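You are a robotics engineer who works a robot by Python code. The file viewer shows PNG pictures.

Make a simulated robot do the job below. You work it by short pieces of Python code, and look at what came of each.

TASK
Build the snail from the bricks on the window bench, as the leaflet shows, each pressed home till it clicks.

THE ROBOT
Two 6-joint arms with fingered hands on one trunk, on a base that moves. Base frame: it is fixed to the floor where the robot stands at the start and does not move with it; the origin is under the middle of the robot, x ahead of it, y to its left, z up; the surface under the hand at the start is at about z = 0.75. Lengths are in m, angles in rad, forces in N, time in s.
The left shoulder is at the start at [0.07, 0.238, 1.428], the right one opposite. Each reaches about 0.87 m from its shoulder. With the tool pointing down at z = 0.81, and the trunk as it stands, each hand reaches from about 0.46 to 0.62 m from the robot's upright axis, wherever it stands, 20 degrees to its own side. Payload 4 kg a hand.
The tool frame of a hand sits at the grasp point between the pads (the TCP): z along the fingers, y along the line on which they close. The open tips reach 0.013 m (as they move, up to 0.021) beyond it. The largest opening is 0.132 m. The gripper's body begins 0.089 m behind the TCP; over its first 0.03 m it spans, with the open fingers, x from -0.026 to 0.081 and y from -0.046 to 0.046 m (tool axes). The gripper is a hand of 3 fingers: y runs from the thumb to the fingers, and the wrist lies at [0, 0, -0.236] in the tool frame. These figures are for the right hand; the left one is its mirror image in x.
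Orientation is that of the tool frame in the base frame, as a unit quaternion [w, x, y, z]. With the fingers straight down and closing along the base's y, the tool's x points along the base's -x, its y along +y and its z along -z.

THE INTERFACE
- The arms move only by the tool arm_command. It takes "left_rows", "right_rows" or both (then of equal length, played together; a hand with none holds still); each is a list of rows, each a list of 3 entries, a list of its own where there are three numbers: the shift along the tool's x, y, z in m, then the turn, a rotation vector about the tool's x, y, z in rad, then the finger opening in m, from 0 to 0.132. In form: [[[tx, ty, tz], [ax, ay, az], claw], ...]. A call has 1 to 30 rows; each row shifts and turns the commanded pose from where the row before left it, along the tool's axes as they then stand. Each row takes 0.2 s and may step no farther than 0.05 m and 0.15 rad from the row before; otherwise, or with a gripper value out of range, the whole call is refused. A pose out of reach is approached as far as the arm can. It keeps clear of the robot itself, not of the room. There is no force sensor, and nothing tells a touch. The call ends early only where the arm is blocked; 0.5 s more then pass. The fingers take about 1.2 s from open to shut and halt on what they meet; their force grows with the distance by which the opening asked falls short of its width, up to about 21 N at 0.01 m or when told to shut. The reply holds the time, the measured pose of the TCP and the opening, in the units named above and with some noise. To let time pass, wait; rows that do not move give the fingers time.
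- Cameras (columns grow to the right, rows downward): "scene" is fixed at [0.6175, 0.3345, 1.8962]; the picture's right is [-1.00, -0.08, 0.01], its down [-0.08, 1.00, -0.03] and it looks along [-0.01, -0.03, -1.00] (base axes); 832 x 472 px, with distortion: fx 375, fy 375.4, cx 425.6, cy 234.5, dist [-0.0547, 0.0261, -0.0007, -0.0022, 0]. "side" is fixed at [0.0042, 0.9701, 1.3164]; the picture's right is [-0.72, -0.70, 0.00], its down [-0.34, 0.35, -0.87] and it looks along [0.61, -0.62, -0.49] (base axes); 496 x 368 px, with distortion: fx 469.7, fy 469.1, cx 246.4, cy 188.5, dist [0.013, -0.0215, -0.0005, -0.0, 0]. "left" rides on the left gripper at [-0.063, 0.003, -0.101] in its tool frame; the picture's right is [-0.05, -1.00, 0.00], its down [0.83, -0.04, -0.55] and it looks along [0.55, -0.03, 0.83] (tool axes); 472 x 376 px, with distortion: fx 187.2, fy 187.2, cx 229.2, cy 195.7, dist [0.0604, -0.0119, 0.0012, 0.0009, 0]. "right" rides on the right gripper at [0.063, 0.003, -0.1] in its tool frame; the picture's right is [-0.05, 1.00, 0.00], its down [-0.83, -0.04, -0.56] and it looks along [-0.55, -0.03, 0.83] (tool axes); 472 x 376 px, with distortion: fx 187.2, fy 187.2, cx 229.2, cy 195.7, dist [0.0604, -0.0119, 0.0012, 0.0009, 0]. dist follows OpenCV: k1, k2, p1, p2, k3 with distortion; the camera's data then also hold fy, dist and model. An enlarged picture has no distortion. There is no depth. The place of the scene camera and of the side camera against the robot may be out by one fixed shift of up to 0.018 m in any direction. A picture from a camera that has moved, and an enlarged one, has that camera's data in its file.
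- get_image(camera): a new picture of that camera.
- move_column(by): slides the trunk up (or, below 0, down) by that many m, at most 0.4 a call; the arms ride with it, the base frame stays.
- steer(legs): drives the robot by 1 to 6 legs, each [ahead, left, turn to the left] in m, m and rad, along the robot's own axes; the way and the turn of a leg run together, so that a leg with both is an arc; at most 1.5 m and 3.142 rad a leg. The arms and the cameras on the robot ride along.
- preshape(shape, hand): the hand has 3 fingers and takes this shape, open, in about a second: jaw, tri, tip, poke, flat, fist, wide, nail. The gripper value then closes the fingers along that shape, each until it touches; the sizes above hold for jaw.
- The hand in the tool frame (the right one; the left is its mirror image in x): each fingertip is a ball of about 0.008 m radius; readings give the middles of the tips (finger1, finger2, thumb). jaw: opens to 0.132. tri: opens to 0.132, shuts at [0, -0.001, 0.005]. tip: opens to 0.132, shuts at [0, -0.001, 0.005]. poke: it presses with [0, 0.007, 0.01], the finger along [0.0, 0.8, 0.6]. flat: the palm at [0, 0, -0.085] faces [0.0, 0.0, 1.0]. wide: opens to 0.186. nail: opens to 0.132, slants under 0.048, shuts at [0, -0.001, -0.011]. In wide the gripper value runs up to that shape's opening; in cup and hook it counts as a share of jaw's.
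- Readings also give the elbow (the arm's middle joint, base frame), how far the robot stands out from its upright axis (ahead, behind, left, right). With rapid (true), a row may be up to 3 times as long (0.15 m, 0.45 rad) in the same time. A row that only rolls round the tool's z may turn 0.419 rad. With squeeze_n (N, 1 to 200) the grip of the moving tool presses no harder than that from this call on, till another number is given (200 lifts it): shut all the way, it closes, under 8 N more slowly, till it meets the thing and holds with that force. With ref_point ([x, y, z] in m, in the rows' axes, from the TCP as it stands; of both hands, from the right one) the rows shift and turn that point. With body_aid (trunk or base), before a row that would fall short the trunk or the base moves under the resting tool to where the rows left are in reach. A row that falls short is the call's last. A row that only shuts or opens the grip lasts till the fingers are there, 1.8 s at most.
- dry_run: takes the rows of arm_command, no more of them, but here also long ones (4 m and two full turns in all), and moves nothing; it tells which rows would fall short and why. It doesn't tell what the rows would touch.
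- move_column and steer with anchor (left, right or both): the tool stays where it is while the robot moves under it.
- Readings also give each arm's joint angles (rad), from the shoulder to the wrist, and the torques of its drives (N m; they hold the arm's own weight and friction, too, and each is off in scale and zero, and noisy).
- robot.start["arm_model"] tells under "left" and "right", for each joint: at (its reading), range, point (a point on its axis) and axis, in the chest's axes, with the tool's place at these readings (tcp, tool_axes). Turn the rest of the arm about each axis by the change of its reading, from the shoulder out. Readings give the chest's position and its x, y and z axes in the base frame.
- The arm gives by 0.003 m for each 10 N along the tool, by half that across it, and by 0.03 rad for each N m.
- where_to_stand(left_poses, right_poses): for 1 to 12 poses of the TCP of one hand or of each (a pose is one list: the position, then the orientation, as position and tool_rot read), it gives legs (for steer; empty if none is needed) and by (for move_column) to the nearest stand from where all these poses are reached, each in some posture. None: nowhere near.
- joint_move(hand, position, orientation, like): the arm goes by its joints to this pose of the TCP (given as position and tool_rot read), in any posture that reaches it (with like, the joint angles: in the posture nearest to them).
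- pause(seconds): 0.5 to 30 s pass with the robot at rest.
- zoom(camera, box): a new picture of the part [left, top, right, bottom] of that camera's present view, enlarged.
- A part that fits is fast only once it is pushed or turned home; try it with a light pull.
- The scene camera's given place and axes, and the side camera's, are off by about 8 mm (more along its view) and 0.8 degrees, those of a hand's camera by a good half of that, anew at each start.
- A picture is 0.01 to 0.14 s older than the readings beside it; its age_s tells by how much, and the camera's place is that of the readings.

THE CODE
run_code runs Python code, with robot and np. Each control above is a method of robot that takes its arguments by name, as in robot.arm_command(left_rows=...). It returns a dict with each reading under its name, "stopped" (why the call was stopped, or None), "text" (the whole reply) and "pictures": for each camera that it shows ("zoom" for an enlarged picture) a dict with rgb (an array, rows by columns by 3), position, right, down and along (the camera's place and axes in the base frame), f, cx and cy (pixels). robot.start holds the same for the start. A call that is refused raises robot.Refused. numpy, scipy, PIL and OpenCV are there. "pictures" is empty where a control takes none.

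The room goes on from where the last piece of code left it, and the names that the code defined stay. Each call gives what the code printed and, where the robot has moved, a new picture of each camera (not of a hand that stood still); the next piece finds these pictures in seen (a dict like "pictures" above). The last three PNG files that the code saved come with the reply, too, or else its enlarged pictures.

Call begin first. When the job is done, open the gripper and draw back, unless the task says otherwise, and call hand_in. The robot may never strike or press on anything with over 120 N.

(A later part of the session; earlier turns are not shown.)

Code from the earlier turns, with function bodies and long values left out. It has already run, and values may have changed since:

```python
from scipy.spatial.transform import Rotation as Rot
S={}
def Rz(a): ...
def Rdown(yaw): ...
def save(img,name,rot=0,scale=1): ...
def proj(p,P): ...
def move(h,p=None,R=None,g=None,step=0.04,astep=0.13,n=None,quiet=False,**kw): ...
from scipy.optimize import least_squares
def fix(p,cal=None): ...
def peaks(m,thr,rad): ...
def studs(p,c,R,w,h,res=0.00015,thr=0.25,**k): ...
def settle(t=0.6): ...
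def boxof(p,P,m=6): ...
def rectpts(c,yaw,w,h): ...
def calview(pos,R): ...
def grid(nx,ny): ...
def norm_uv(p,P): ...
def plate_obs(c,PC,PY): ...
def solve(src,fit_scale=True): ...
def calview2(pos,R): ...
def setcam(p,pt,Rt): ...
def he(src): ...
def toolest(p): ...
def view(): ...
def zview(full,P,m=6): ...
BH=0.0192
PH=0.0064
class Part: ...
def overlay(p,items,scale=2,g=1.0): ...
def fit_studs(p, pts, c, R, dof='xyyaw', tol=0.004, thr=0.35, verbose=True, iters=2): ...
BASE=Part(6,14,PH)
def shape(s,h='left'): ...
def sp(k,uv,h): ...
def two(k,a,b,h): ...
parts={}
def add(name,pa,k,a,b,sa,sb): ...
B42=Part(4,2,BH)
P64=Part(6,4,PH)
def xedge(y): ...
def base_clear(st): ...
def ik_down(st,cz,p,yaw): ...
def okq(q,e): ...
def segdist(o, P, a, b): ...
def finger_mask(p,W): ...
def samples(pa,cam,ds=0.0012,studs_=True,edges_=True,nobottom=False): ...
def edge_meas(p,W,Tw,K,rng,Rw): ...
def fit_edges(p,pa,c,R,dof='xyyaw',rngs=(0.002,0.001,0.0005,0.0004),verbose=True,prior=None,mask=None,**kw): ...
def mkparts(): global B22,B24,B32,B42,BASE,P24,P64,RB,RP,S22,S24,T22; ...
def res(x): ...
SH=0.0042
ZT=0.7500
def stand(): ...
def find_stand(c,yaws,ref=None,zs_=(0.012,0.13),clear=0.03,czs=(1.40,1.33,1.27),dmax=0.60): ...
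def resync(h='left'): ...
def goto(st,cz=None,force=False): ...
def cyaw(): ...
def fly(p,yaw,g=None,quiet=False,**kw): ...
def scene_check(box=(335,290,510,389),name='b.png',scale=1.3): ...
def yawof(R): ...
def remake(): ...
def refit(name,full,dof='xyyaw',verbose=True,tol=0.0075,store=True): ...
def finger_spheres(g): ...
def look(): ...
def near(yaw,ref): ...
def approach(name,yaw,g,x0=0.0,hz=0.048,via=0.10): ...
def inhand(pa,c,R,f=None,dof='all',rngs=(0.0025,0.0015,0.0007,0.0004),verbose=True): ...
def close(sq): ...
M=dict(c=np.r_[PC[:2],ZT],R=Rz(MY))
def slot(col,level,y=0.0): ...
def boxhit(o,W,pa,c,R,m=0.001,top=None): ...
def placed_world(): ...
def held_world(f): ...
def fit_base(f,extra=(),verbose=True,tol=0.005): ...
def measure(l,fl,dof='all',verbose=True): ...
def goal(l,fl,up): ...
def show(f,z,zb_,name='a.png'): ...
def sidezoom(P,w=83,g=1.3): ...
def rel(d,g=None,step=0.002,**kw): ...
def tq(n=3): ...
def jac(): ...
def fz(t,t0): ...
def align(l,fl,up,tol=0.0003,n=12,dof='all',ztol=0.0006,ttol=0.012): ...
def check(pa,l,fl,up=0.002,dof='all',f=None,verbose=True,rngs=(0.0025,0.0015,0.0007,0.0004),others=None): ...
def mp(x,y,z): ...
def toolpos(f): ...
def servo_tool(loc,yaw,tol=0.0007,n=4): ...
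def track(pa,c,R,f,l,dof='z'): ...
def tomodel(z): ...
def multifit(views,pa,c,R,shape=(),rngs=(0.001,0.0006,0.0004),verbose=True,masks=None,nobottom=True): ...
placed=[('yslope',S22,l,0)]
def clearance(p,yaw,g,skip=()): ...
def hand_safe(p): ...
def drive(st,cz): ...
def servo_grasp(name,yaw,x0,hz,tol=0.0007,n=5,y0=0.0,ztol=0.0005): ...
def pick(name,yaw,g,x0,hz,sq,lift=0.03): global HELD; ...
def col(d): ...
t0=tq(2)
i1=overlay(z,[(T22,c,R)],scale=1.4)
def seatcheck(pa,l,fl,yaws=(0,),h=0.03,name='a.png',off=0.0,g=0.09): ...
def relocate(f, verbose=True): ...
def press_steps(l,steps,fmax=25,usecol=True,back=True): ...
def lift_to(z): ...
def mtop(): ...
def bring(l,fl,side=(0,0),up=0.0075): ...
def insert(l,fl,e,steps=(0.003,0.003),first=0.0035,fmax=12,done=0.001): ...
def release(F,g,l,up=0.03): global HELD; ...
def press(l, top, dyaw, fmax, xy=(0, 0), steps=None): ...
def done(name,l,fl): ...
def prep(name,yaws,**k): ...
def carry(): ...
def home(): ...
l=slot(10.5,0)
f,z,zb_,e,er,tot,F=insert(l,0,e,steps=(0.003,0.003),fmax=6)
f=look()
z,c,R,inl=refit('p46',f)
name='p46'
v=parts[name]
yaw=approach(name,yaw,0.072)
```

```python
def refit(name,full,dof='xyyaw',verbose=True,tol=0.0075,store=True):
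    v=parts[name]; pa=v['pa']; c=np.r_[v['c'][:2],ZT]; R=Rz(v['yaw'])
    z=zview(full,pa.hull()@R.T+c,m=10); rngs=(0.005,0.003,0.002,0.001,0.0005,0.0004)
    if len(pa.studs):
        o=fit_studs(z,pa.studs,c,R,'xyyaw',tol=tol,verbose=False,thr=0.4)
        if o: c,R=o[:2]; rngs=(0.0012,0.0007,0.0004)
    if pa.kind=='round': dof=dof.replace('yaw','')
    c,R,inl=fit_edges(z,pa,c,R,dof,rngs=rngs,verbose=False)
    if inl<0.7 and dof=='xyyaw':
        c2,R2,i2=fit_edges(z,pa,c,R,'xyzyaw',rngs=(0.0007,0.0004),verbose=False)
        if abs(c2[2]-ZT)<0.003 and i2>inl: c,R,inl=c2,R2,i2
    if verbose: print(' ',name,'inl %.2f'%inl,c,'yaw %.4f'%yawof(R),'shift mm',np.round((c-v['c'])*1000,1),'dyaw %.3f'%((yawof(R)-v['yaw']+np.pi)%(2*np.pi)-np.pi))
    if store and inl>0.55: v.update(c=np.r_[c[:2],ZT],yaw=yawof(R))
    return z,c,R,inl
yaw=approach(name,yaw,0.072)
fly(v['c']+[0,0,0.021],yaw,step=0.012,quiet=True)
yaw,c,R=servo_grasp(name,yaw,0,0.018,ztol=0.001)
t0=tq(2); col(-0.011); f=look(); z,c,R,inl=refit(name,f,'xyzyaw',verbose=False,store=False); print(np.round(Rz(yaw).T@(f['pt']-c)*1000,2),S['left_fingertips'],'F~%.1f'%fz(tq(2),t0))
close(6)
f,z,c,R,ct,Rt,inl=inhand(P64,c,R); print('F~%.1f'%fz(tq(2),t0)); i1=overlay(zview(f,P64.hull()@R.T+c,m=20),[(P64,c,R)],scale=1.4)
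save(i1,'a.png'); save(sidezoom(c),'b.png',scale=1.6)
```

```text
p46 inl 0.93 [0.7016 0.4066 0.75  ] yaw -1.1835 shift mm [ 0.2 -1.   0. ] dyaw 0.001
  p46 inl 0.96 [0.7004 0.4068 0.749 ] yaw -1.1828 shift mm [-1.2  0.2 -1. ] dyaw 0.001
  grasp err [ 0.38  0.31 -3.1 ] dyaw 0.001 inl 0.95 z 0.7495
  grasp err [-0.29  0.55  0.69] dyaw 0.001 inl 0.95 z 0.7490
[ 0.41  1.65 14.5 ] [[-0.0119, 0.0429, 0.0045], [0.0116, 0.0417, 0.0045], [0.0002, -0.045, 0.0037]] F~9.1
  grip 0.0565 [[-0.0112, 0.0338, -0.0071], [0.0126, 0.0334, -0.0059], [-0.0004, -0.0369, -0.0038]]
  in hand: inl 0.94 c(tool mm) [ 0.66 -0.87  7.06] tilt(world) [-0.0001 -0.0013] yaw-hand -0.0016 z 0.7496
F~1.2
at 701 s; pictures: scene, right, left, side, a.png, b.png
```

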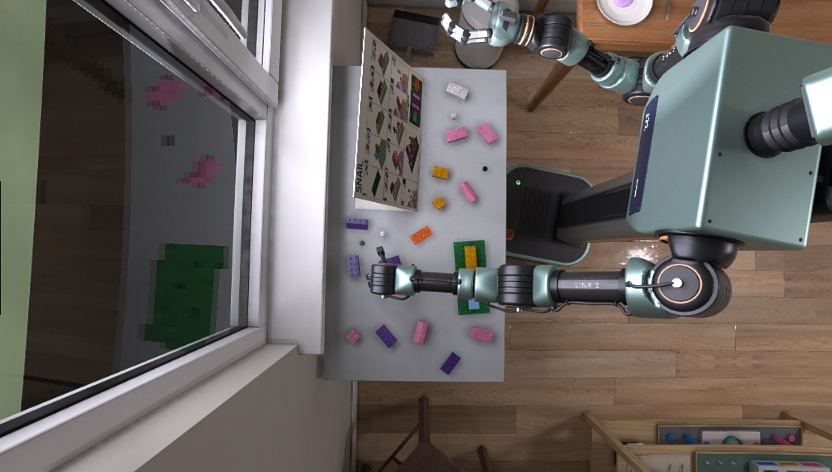

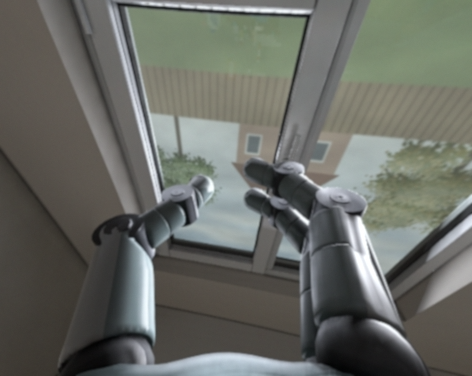

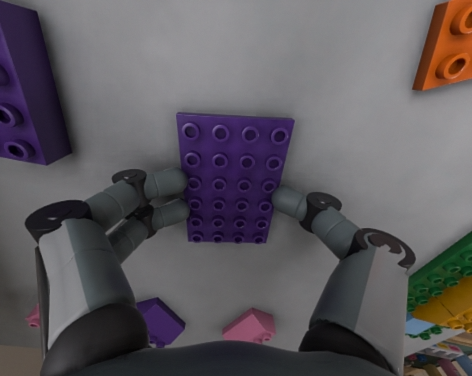

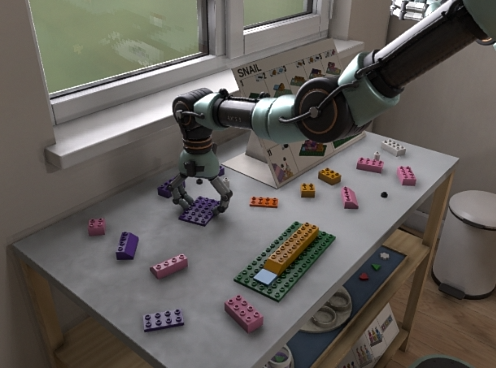

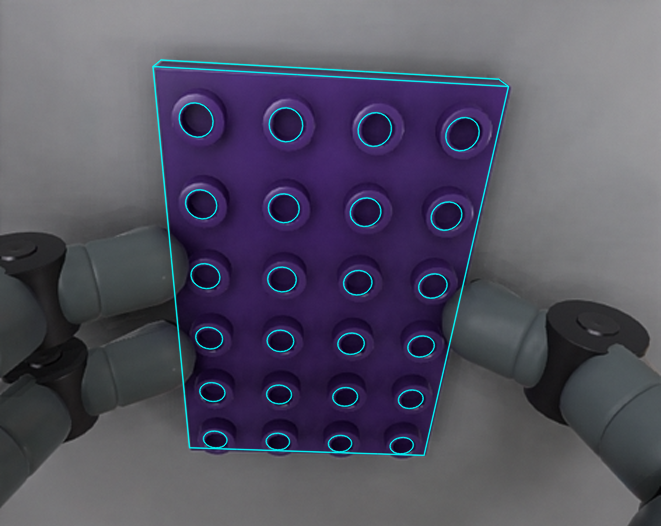

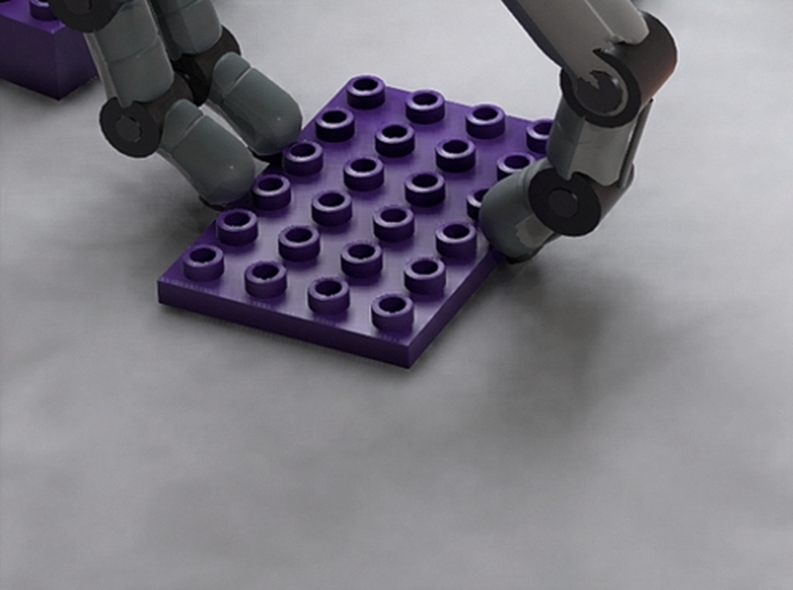

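```python
def rehold(pa,ct,Rt):
    f=look(); return inhand(pa,f['pt']+f['Rt']@ct,f['Rt']@Rt,f)
for d in(0.005,0.010):
    col(d); f,z,c,R,ct,Rt,inl=rehold(P64,ct,Rt); print(S['left_grip_width'],S['left_fingertips'])
    if c[2]<ZT+0.001: break
settle(3); f,z,c,R,ct,Rt,inl=rehold(P64,ct,Rt); print(S['left_grip_width'])
save(overlay(z,[(P64,c,R)],scale=1.4),'a.png'); save(sidezoom(c),'b.png',scale=1.6)
```

```text
in hand: inl 0.93 c(tool mm) [ 0.67 -2.1   6.69] tilt(world) [ 0.023  -0.0512] yaw-hand -0.0018 z 0.7535
0.0516 [[-0.0114, 0.0325, -0.0087], [0.0127, 0.0328, -0.0089], [0.0004, -0.038, -0.0068]]
  in hand: inl 0.95 c(tool mm) [ 0.71 -2.12  6.72] tilt(world) [ 0.0229 -0.0519] yaw-hand -0.0017 z 0.7650
0.0516 [[-0.0114, 0.0325, -0.0087], [0.0127, 0.0328, -0.0089], [0.0004, -0.038, -0.0068]]
  in hand: inl 0.95 c(tool mm) [ 0.71 -2.12  6.72] tilt(world) [ 0.0228 -0.0521] yaw-hand -0.0017 z 0.7650
0.0516
at 708 s; pictures: scene, right, left, side, a.png, b.png
```

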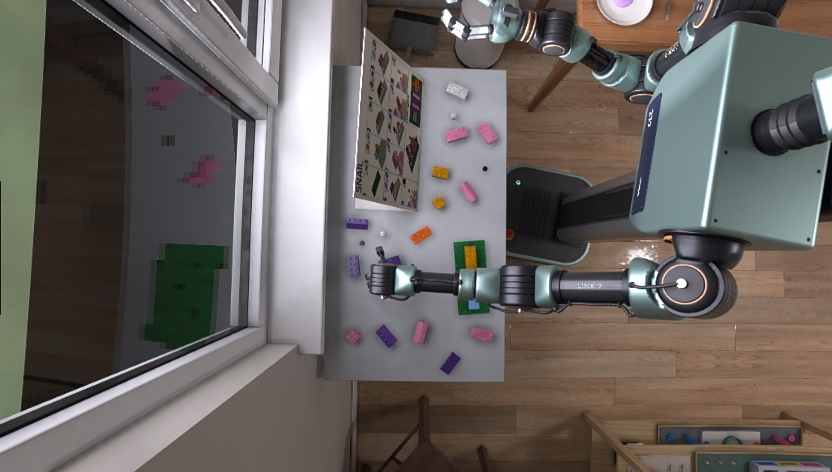

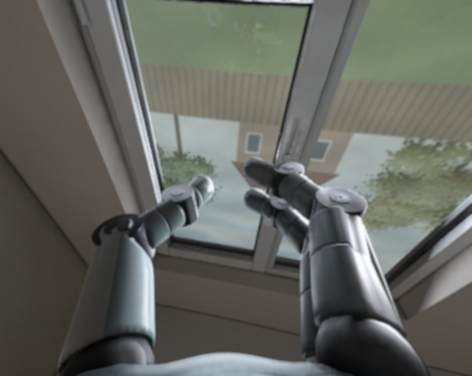

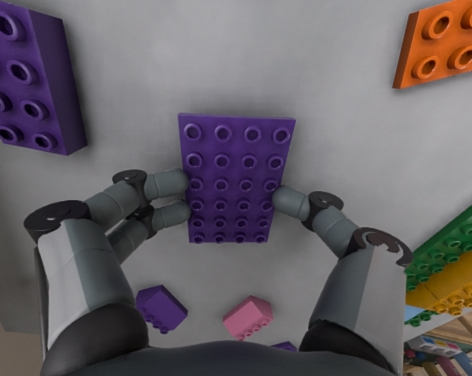

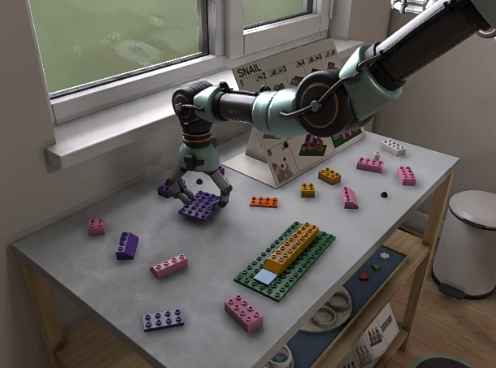

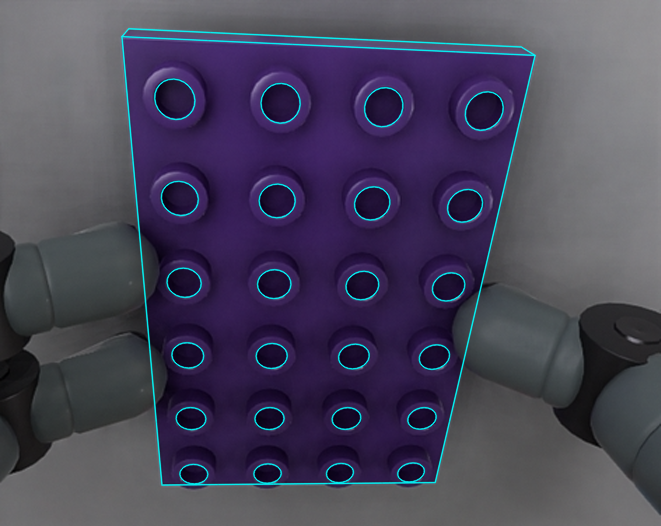

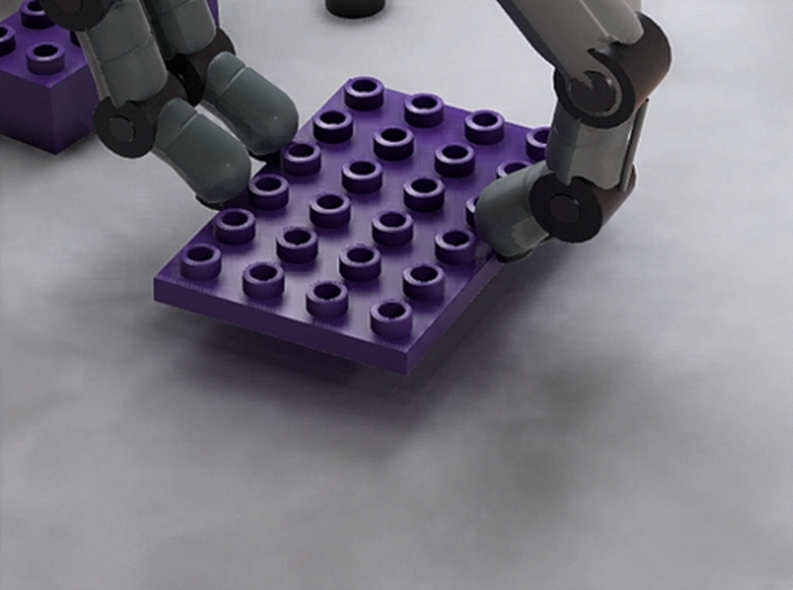

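```python
HELD=dict(name='p46',pa=P64,ct=ct,Rt=Rt)
DZ=0.0005
l=slot(6.5,BH+DZ)
col(0.03); look()
p,R=goal(l,0,0.022); move('left',p,R,step=0.012,astep=0.04)
measure(l,0); print(S['left_grip_width'])
p,R=goal(l,0,0.009); move('left',p,R,step=0.005,astep=0.02,quiet=True)
f,z,zb_,e,er=align(l,0,0.0075,tol=0.00025,ztol=0.001,ttol=0.01,n=14)
show(f,z,zb_); save(sidezoom(mp(*l)),'b.png',scale=1.6)
```

```text
left at [0.4615 0.3957 0.8028] err mm [-0.3 -0.7 -0.7] rot err [-0.007 -0.001  0.003] grip 0.0516 t 713.8
  base: 9/9 rms 0.027 [0.4584 0.3963 0.75  ] yaw -1.4015 tilt [0.0048 0.0065]
  part vs slot mm [ 0.98  0.44 20.89] rot [ 0.0112 -0.0133  0.0048] inl 0.88 in tool [ 0.51 -1.95  6.55]
0.0516
  base: 15/15 rms 0.067 [0.4589 0.3975 0.7498] yaw -1.4013 tilt [-0.0024 -0.0001]
  part vs slot mm [-0.37  0.24 10.8 ] rot [-0.0104  0.0163 -0.0007] inl 0.84 in tool [ 0.54 -2.08  6.6 ]
  part vs slot mm [-0.18 -0.62  6.79] rot [ 0.0096 -0.004  -0.0033] inl 0.83 in tool [ 0.49 -1.97  6.48]
  part vs slot mm [-0.22  0.21  6.84] rot [ 0.0116 -0.0044 -0.0037] inl 0.85 in tool [ 0.48 -1.95  6.47]
  part vs slot mm [0.55 0.48 8.07] rot [-0.0055 -0.0027  0.0056] inl 0.85 in tool [ 0.5  -1.98  6.45]
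  part vs slot mm [ 0.46 -0.31  7.42] rot [-0.005  -0.0061  0.0055] inl 0.90 in tool [ 0.45 -1.96  6.53]
  part vs slot mm [ 0.4  -0.26  7.5 ] rot [-0.0044 -0.0045  0.0052] inl 0.87 in tool [ 0.47 -1.96  6.48]
  part vs slot mm [-0.68 -0.44  7.5 ] rot [-0.0034 -0.0049  0.0054] inl 0.89 in tool [ 0.47 -1.96  6.52]
  part vs slot mm [ 0.17 -0.66  7.66] rot [-0.0022 -0.0035  0.0053] inl 0.85 in tool [ 0.49 -1.95  6.5 ]
  part vs slot mm [-0.77  0.25  6.67] rot [-0.0066 -0.0024  0.0057] inl 0.83 in tool [ 0.51 -1.97  6.48]
  part vs slot mm [ 0.11 -0.    7.74] rot [-0.0061 -0.0034  0.0055] inl 0.84 in tool [ 0.47 -1.96  6.45]
at 725 s; pictures: scene, right, left, side, a.png, b.png
```

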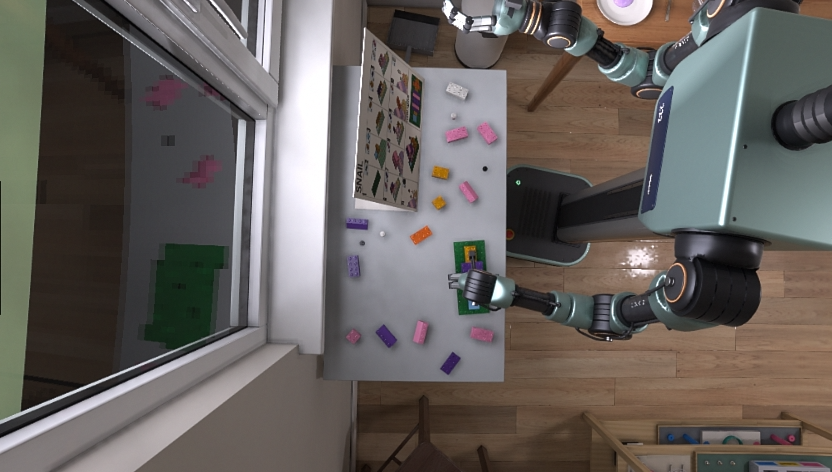

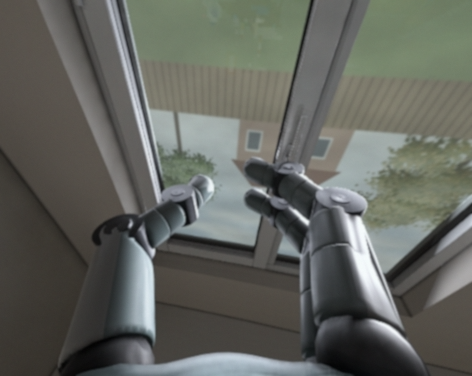

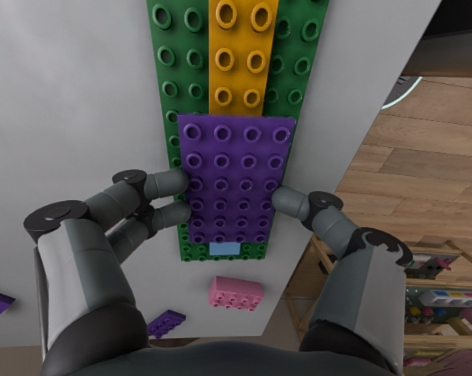

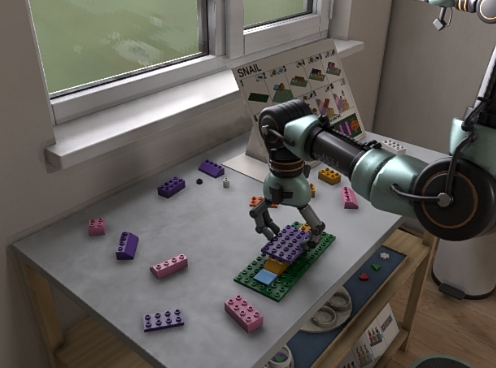

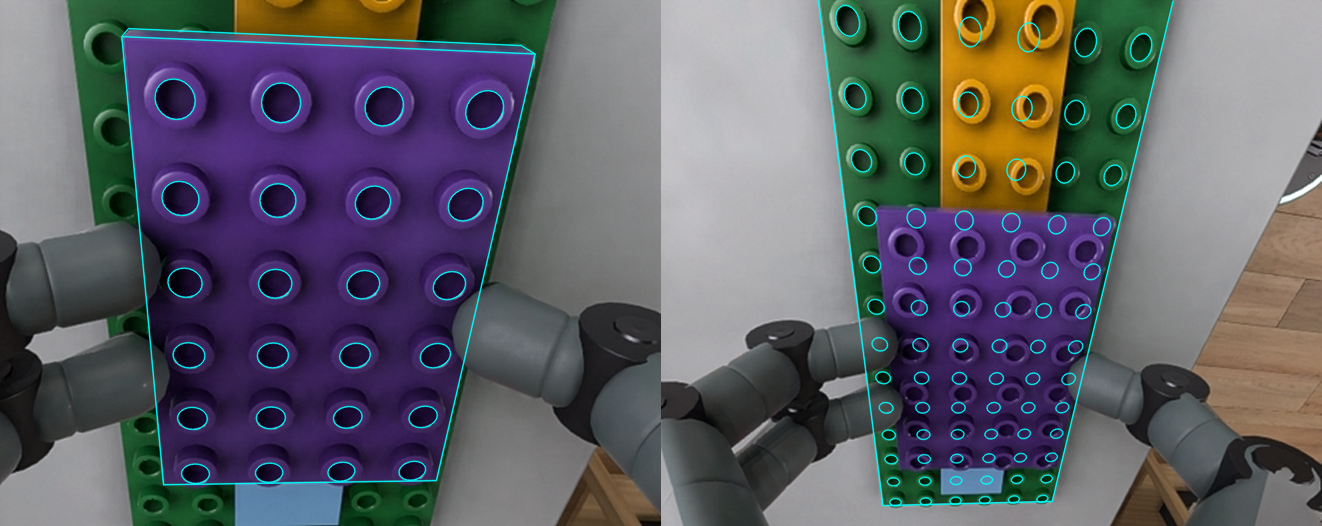

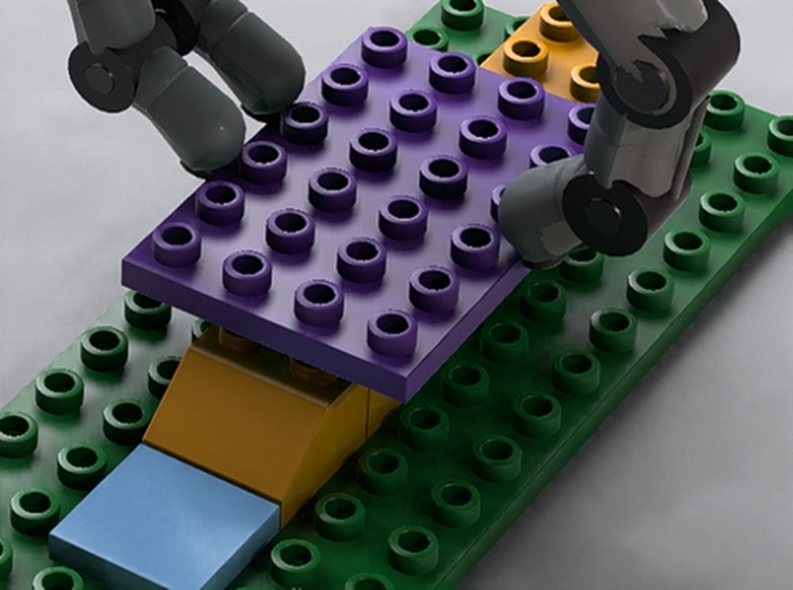

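```python
f,z,zb_,e,er,tot,F=insert(l,0,e,first=0.003,steps=(0.003,0.003),fmax=5)
show(f,z,zb_); save(sidezoom(mp(*l)),'b.png',scale=1.6)
```

```text
part vs slot mm [-0.07 -0.21  3.28] rot [-0.0039  0.002   0.0002] inl 0.88 in tool [ 0.48 -1.96  6.36]
     F~1.2 grip 0.0515
  part vs slot mm [-0.04 -0.2   3.1 ] rot [ 0.0048  0.0009 -0.0006] inl 0.88 in tool [ 0.48 -2.58  5.07]
     F~3.6 grip 0.0501
  part vs slot mm [-0.04 -0.18  2.99] rot [ 0.0088  0.0009 -0.0004] inl 0.86 in tool [ 0.49 -2.94  4.61]
     F~7.1 grip 0.0494
at 732 s; pictures: scene, right, left, side, a.png, b.png
```

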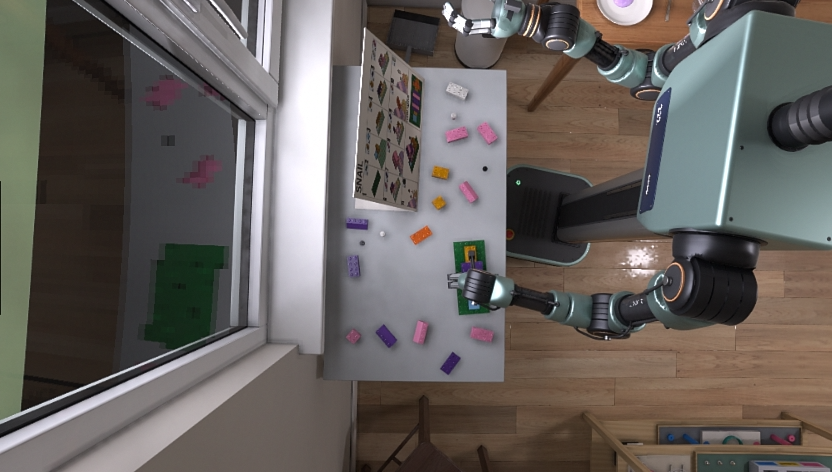

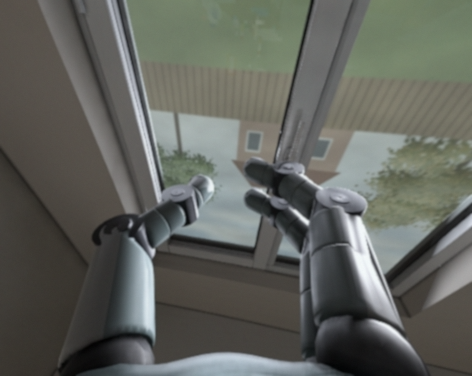

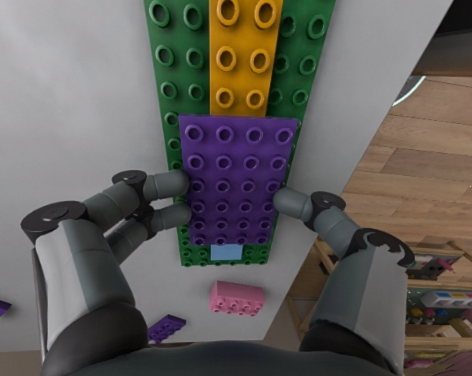

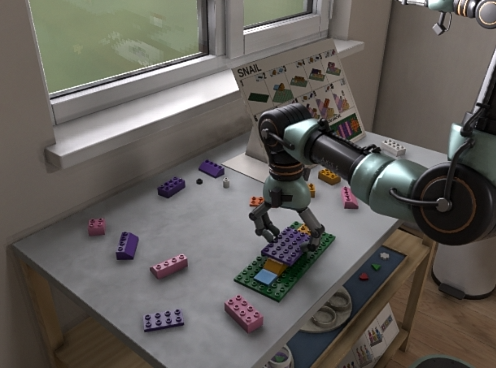

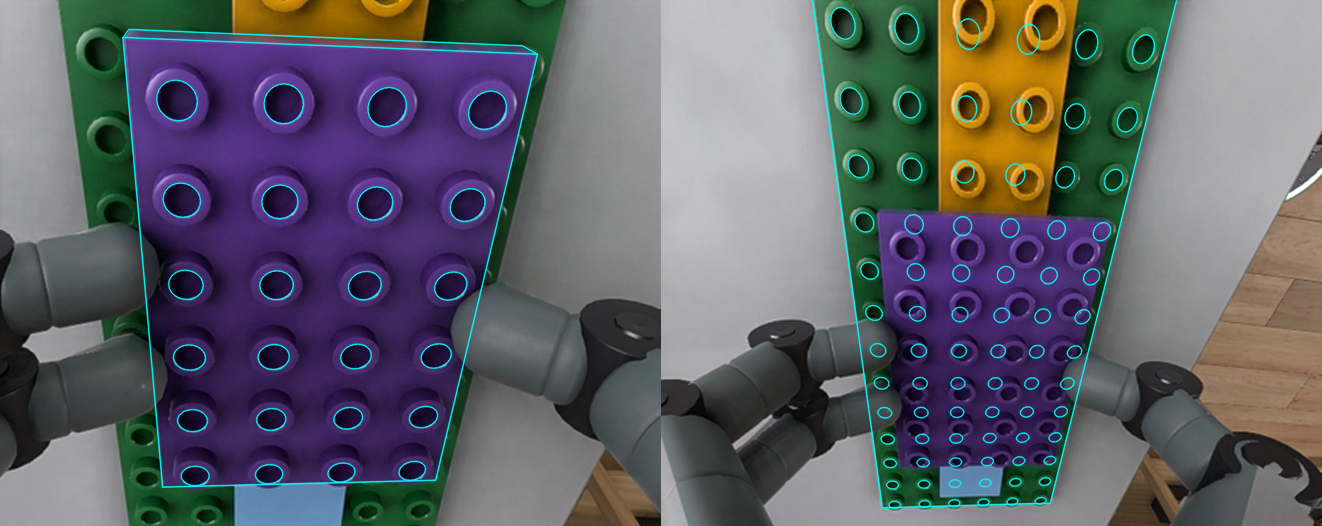

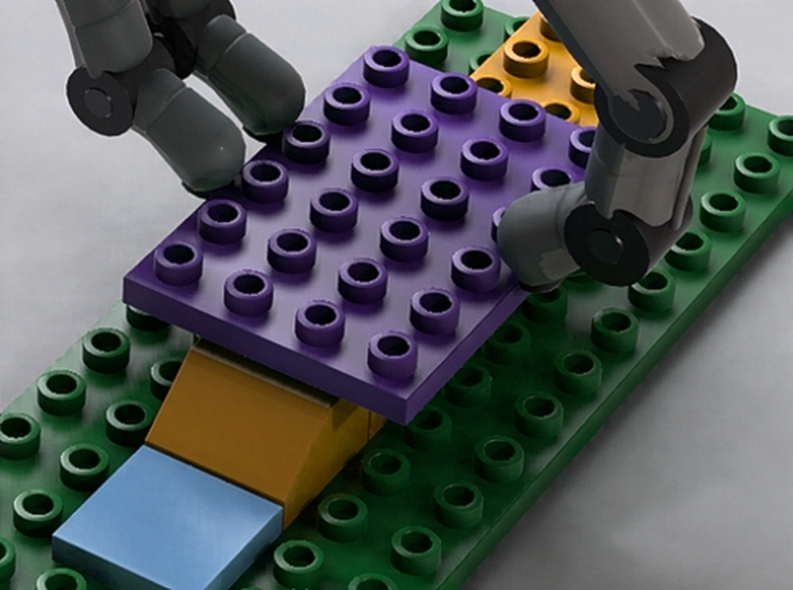

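```python
col(0.004); move('left',g=0.058,quiet=True); settle(0.5); col(0.006); move('left',g=0.072,quiet=True); settle(0.5); HELD={}
col(0.015); look(); rel([0,0,0.03],step=0.012); look(); shape('jaw')
seated={'yslope':0.0005,'tile':0.0005,'y24':0.0005,'y24far':0.0005}   # measured height over the slot
def fit_base(f,extra=(),verbose=True,tol=0.005):
    c,R=M['c'],M['R']; f['tips']=S['left_fingertips']
    L=[BASE.studs]; own=[-np.ones(len(BASE.studs))]
    for k,(n,pa,l_,fl) in enumerate(placed):
        if n in seated and len(pa.studs): L.append(pa.studs@Rz(np.pi*fl).T+l_+[0,0,seated[n]]); own.append(np.full(len(pa.studs),k))
    L=np.vstack(L); own=np.concatenate(own); W=L@R.T+c; ok=np.ones(len(W),bool); pw=placed_world()
    for d in([0.004,0,0],[-0.004,0,0],[0,0.004,0],[0,-0.004,0]):
        ok&=finger_mask(f,W+d)
        for k,(pa,cc,RR) in enumerate(pw): ok&=~boxhit(f['position'],W+d+[0,0,0.0008],pa,cc,RR)|(own==k)
        for pa,cc,RR in extra: ok&=~boxhit(f['position'],W+d,pa,cc,RR)
    uv=proj(f,W); dv=W-f['position']; ok&=(uv[:,1]>10)&(uv[:,1]<275)&(uv[:,0]>10)&(uv[:,0]<460)&(-dv[:,2]/np.linalg.norm(dv,axis=1)>0.55)
    z=zview(f,W[ok],m=12); L=L[ok]; lev=np.round(L[:,2]/0.002)
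    for it,tl in enumerate((tol,0.0012,0.0008)):
        A=[];N=[]
        for k in np.unique(lev):
            pts=L[lev==k]; mid=(pts.max(0)+pts.min(0))/2; ext=pts.max(0)-pts.min(0)+0.014+2*tl
            P,pk,img=studs(z,c+R@mid,R,ext[0],ext[1],thr=0.4,res=0.00015)
            if len(P)==0: continue
            uv=proj(z,P); mg=0.004*z['f']/np.mean((P-z['position'])@z['along']); P=P[(uv[:,0]>mg)&(uv[:,0]<472-mg)&(uv[:,1]>mg)&(uv[:,1]<376-mg)]
            if len(P)==0: continue
            D=np.linalg.norm((pts@R.T+c)[:,None]-P[None],axis=2); m=D.min(1)<tl
            if m.any(): A.append(pts[m]); N.append(norm_uv(z,P[D.argmin(1)[m]]))
        A=np.vstack(A);N=np.vstack(N); free=[0,1,5] if it==0 else list(range(6)); R_0=R
        def app(x):
            y=np.zeros(6);y[free]=x; return c+y[:3],Rot.from_rotvec(y[3:]).as_matrix()@R
        def res(x):
            c2,R2=app(x); Wp=A@R2.T+c2; d=(Wp-z['position'])@z['along']
            return np.r_[((norm_uv(z,Wp)-N)*d[:,None]).ravel()*1000,R2[:2,2]*20]
        s=least_squares(res,np.zeros(len(free)),loss='soft_l1',f_scale=0.1,x_scale=0.001); c,R=app(s.x)
    rms=np.sqrt((s.fun**2).mean())
    if verbose: print('  base: %d/%d rms %.3f'%(len(A),len(L),rms),c,'yaw %.4f'%yawof(R),'tilt',np.round(Rot.from_matrix(R@Rz(yawof(R)).T).as_rotvec()[:2],4))
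    assert len(A)>=7 and len(A)>0.45*len(L) and rms<0.2,'bad base fit'
    M['c'],M['R']=c,R
    return z
done('p46',l,0)
f,z,c,R,e,er=check(P64,l,0,0.003)
save(overlay(z,[(P64,c,R)],scale=1.4),'a.png')
assert np.abs(e[:2]).max()<0.0006 and e[2]<0.004
press(l,PH+SH+0.003,0,28)
mv=seatcheck(P64,l,0,(np.pi/2,-np.pi/2),h=0.042,off=0.015)
lift_to(0.86); save(sidezoom(mp(0.0,0,0.02),w=100),'b.png',scale=1.6)
```

```text
base: 27/27 rms 0.059 [0.4601 0.3962 0.7492] yaw -1.3975 tilt [-0.0025 -0.0009]
  seat: offset mm [-0.04 -0.2   4.09] rot [ 0.1105 -0.0022  0.0006] inl 0.83
Traceback (most recent call last):
  File "code75", line 42, in <module>
    assert np.abs(e[:2]).max()<0.0006 and e[2]<0.004
           ^^^^^^^^^^^^^^^^^^^^^^^^^^^^^^^^^^^^^^^^^
AssertionError
at 741 s; pictures: scene, right, left, side, a.png
```

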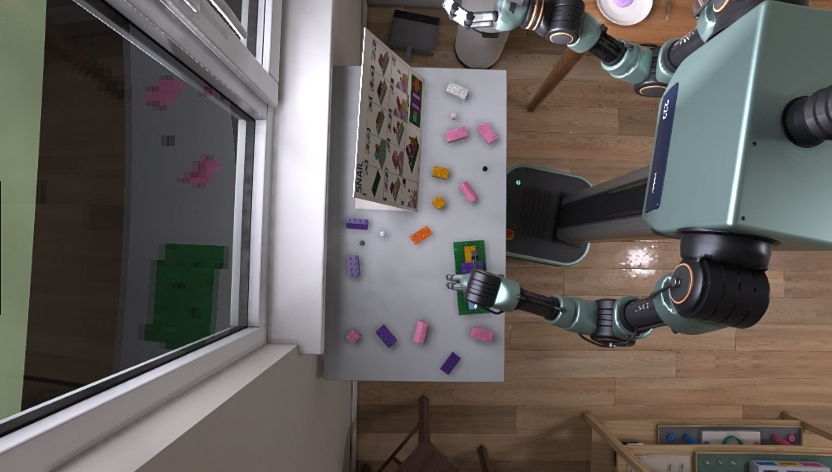

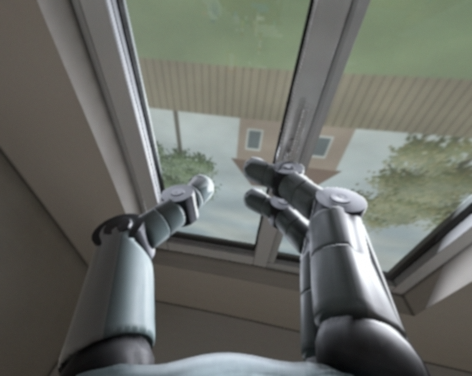

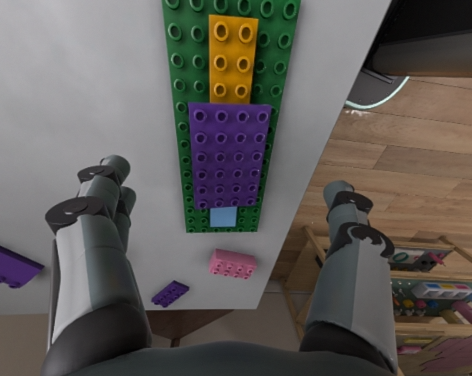

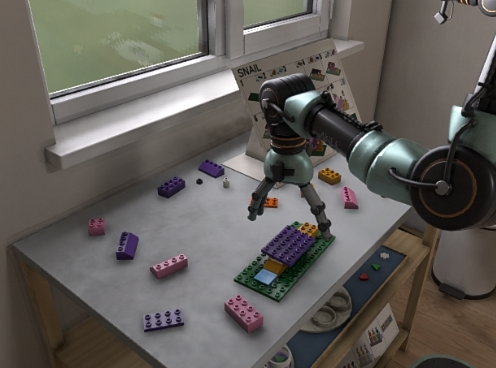

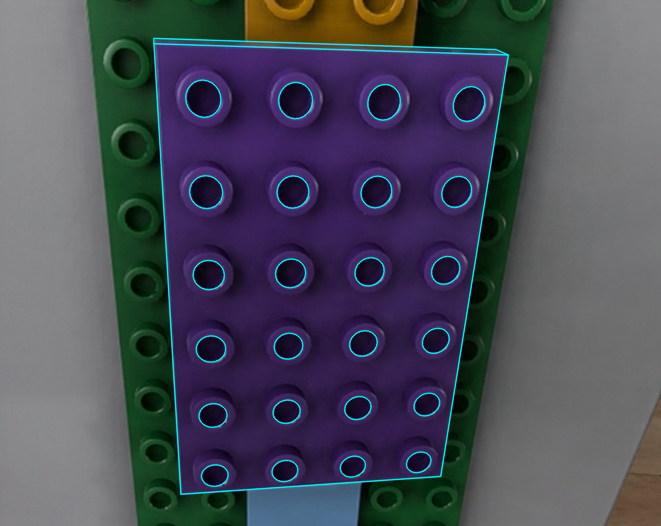

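```python
press(l,PH+SH+0.004,0,8,xy=(0,0.001),steps=[0.007,0.003,0.003,0.003])
fly(mp(l[0],0,0.075),yawof(M['R']),g=0.09,quiet=True); settle(0.7)
f,z,c,R,e,er=check(P64,l,0,0.003)
save(overlay(z,[(P64,c,R)],scale=1.4),'a.png')
```

```text
press from [ 0.   0.4 32.3]
  down 7 tool [-0.1  0.7 25.5] F~1.6 tipz [4.6, 3.7, 3.7] 
  down 10 tool [-0.1  0.7 24.3] F~3.6 tipz [4.0, 3.1, 2.4] 
  down 13 tool [ 0.   0.8 24. ] F~7.7 tipz [4.0, 3.1, 2.4] 
  down 16 tool [ 0.1  1.3 22.9] F~11.0 tipz [2.8, 3.5, 2.4] 
  base: 28/28 rms 0.090 [0.4585 0.3958 0.7494] yaw -1.3986 tilt [-0.0024 -0.0003]
  seat: offset mm [ 0.03 -0.22  3.09] rot [-0.0062  0.0016  0.0004] inl 0.77
at 774 s; pictures: scene, left, side, a.png
```

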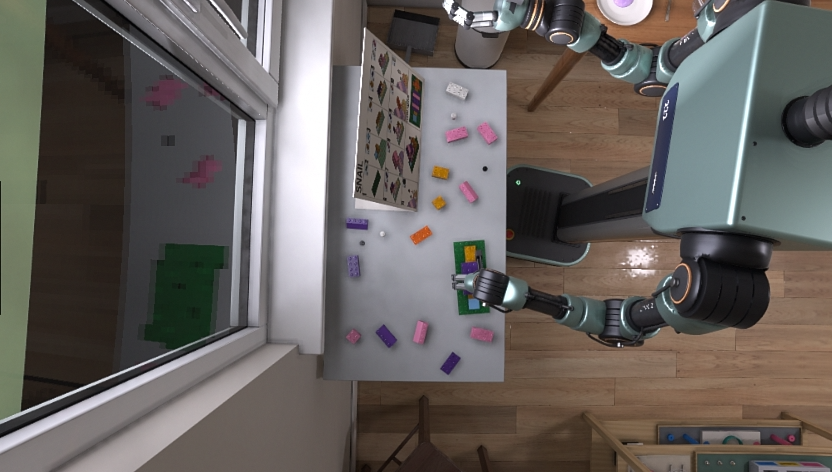

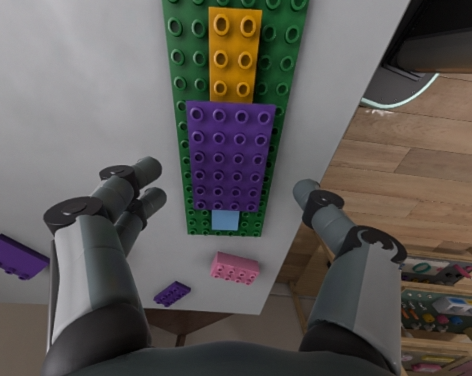

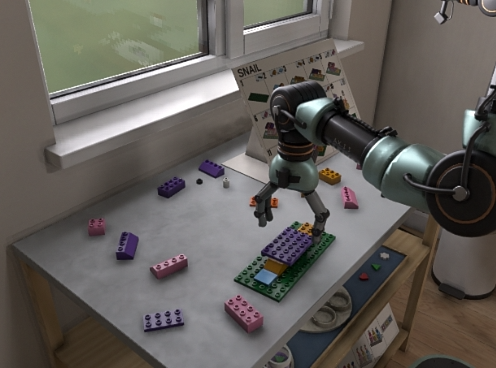

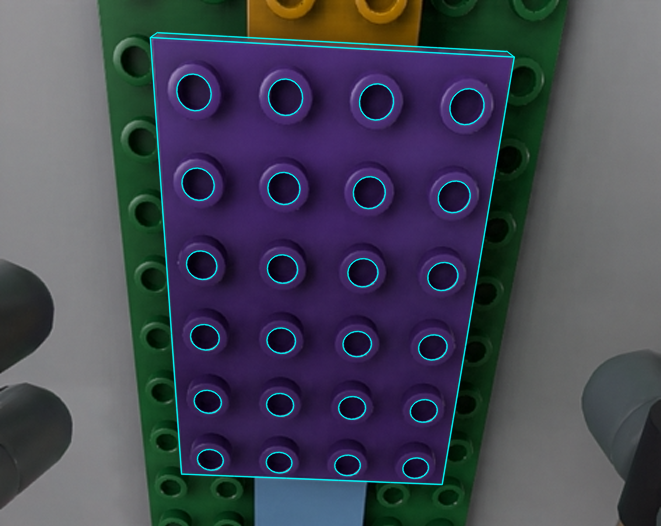

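```python
def press_steps(l,steps,fmax=25,usecol=True,back=True,omax=0.021):
    t0=tq(2); tot=0; f=look(); fit_base(f,verbose=False); z0=toolpos(f)[2]; over=0
    for d in steps:
        d=min(d,omax+0.001-over)
        r=col(-d); tot+=d; f=look(); fit_base(f,verbose=False); F=fz(tq(2),t0)
        tp=(toolpos(f)-l)*1000; over=tot-(z0-toolpos(f)[2])
        print('  down %.0f'%(tot*1000),'tool',np.round(tp,1),'F~%.1f'%F,'tipz',[round(t[2]*1000,1) for t in S['left_fingertips']],r['stopped'] or '')
        if r['stopped'] or F>fmax or over>omax-0.001: break
    if back: col(tot); f=look(); fit_base(f,verbose=False)
    return tot
press(l,PH+SH+0.003,0,30,steps=[0.012,0.006]+[0.004]*8)
mv=seatcheck(P64,l,0,(np.pi/2,-np.pi/2),h=0.042,off=0.015)
lift_to(0.86); save(sidezoom(mp(0.0,0,0.02),w=100),'b.png',scale=1.6)
```

```text
press from [-0.3 -1.3 31.6]
  down 12 tool [ 0.   1.  23.2] F~5.6 tipz [3.5, 4.1, 1.1] 
  down 18 tool [ 0.1  1.4 22.4] F~13.5 tipz [2.1, 2.2, 0.7] 
  down 22 tool [ 0.1  3.3 21.3] F~20.4 tipz [2.8, 2.8, 1.2] 
  down 26 tool [ 0.   2.  18.9] F~21.3 tipz [2.0, 1.8, 1.2] 
  down 30 tool [ 0.   3.7 18.3] F~28.2 tipz [2.3, 1.9, 1.2] 
  down 34 tool [ 0.1  3.7 18.3] F~33.7 tipz [2.3, 1.9, 1.2] 
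  seat: offset mm [-0.    0.    0.11] rot [ 0.0041 -0.0027  0.    ] inl 0.88
  seat: offset mm [-0.    0.   -0.21] rot [-0.0061  0.0021  0.    ] inl 0.89
  multi [-0.05 -0.1  -0.02] [-0.0023  0.0018 -0.0014] 0.091
at 811 s; pictures: scene, left, side, a.png, b.png
```

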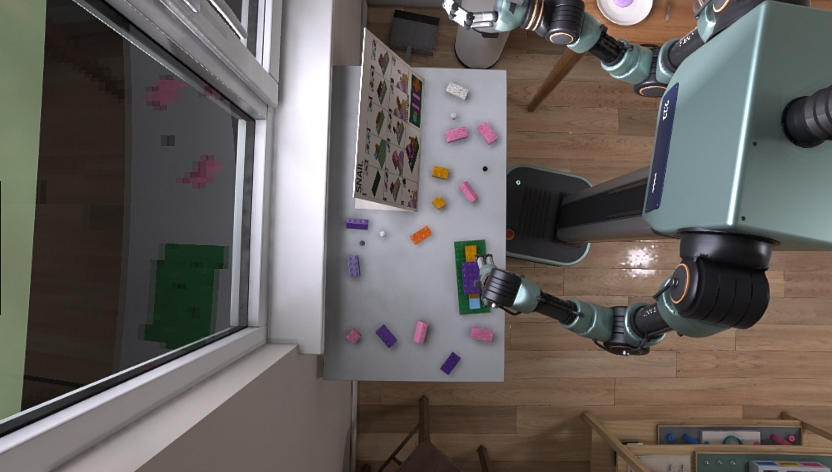

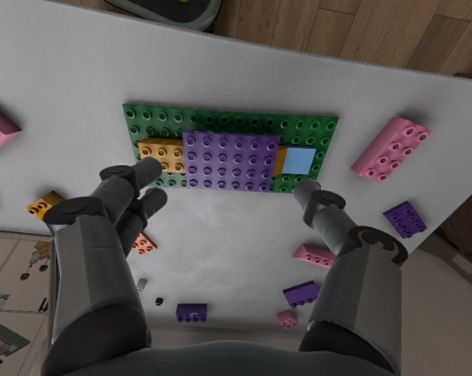

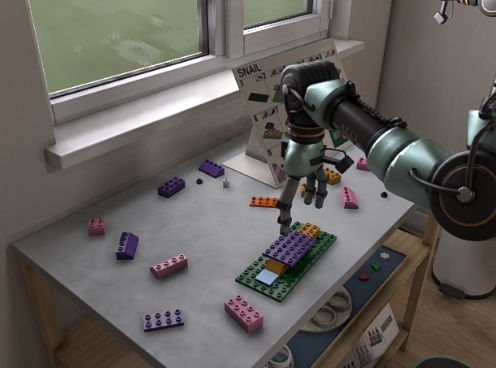

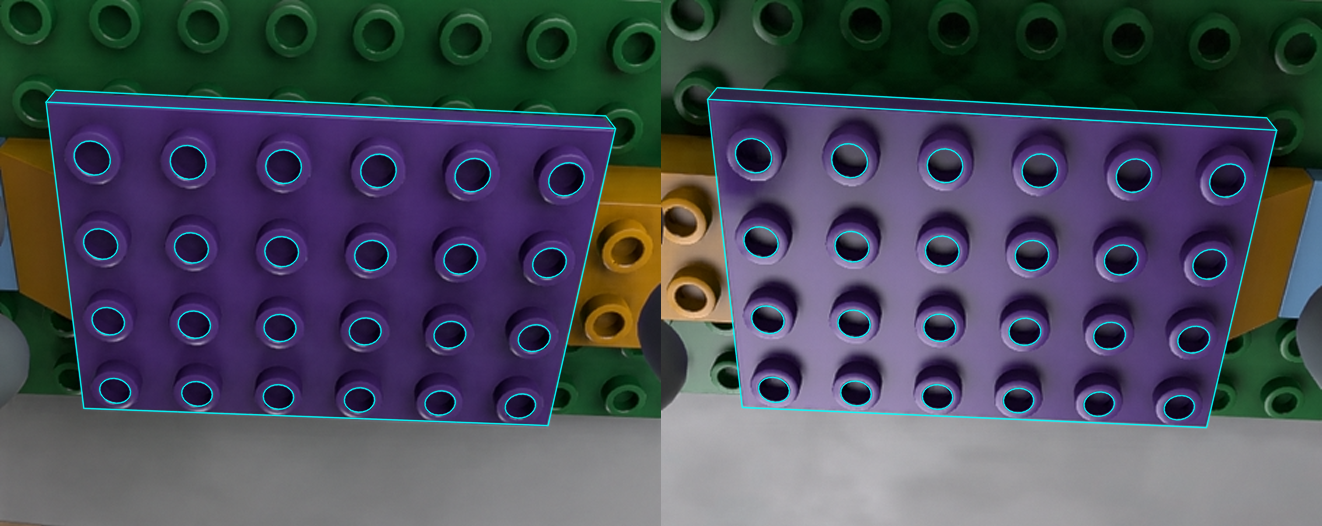

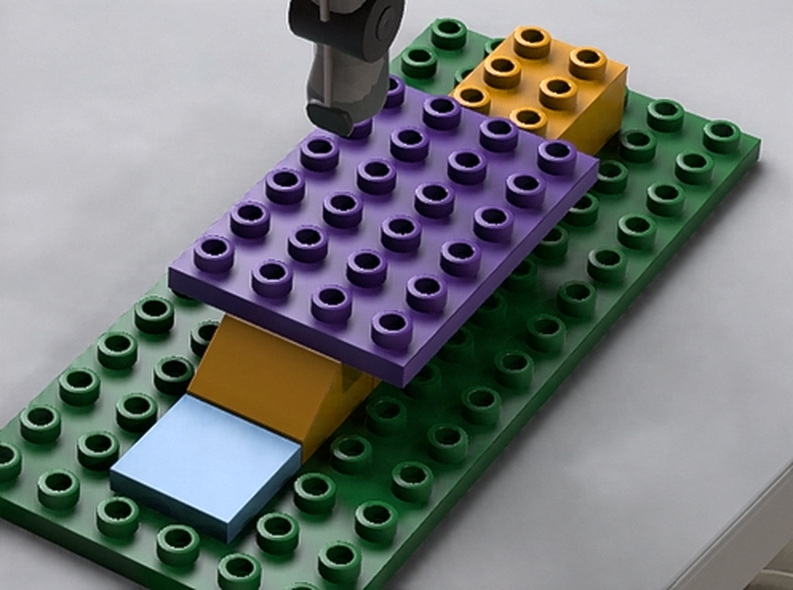

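```python
seated['p46']=0.0
_cl=clearance
def clearance(p,yaw,g,skip=()):
    sp_=finger_spheres(g); W=sp_[:,:3]@Rdown(yaw).T+p; out=_cl(p,yaw,g,skip)
    xl=0.644+(0.205-W[:,1])*0.043+(W[:,2]-ZT-0.01)*0.5; d=np.where(W[:,1]<0.225,(xl-W[:,0])*0.89,np.hypot(np.maximum(xl-W[:,0],0),W[:,1]-0.215))-sp_[:,3]
    return sorted(out+[(round(float(d.min()*1000),1),'leaflet')])[:2]
def options(name,g,hz,step=np.pi):
    v=parts[name]
    for k in range(-6,6):
        yw=v['yaw']+k*step
        if -4.7<yw<1.6: print(name,round(yw,3),clearance(v['c']+[0,0,hz],yw,g,(name,)))
options('y22',0.048,0.019,np.pi/2)
yaw=prep('y22',[parts['y22']['yaw']-np.pi])
pick('y22',yaw,0.048,0.0,0.019,15)
```

```text
y22 -3.982 [(25.1, 'kslope_b'), (27.2, 'y23')]
y22 -2.412 [(28.2, 'leaflet'), (28.7, 'y23')]
y22 -0.841 [(24.3, 'kslope_b'), (24.4, 'leaflet')]
y22 0.73 [(35.9, 'leaflet'), (36.8, 'y23')]
y22 (array([ 0.06,  0.12, -0.3 ]), 1.4, np.float64(-2.411572810407231), array([ 0.2424, -0.0572,  0.    ,  1.1003, -0.0555, -1.3463, -0.5146]))
stand (0.0606, 0.1196, -0.302) chest z 1.4006 hand [0.5843 0.3111 0.9015] clear 0.032
  y22 inl 0.81 [0.581  0.1805 0.75  ] yaw -2.4014 shift mm [ 4.7  1.2 -0.2] dyaw 0.010
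  y22 inl 0.97 [0.5803 0.18   0.75  ] yaw -2.4050 shift mm [-0.8 -0.5  0. ] dyaw -0.004
  clearance [(24.5, 'leaflet'), (30.0, 'y23')]
  grasp err [-1.96  1.62 -2.55] dyaw 0.002 inl 1.00 z 0.7491
  grasp err [0.82 0.66 0.89] dyaw 0.003 inl 0.72 z 0.7490
  grasp err [ 0.37 -0.35 -1.32] dyaw -0.006 inl 0.95 z 0.7489
  grasp err [ 0.29 -0.38  0.63] dyaw 0.002 inl 0.72 z 0.7490
  grasp err [-0.75 -0.81 -0.46] dyaw 0.002 inl 0.99 z 0.7496
  grip 0.0277 [[-0.0115, 0.0221, 0.0052], [0.013, 0.022, 0.0048], [0.0003, -0.0222, 0.0041]]
  in hand: inl 0.94 c(tool mm) [ 0.55 -0.27 18.74] tilt(world) [0.0131 0.0216] yaw-hand -0.0049 z 0.7501
  in hand: inl 0.94 c(tool mm) [ 0.7  -0.23 18.93] tilt(world) [0.0131 0.0174] yaw-hand -0.0054 z 0.7802
  grip 0.0277
at 832 s; pictures: scene, right, left, side, a.png
```

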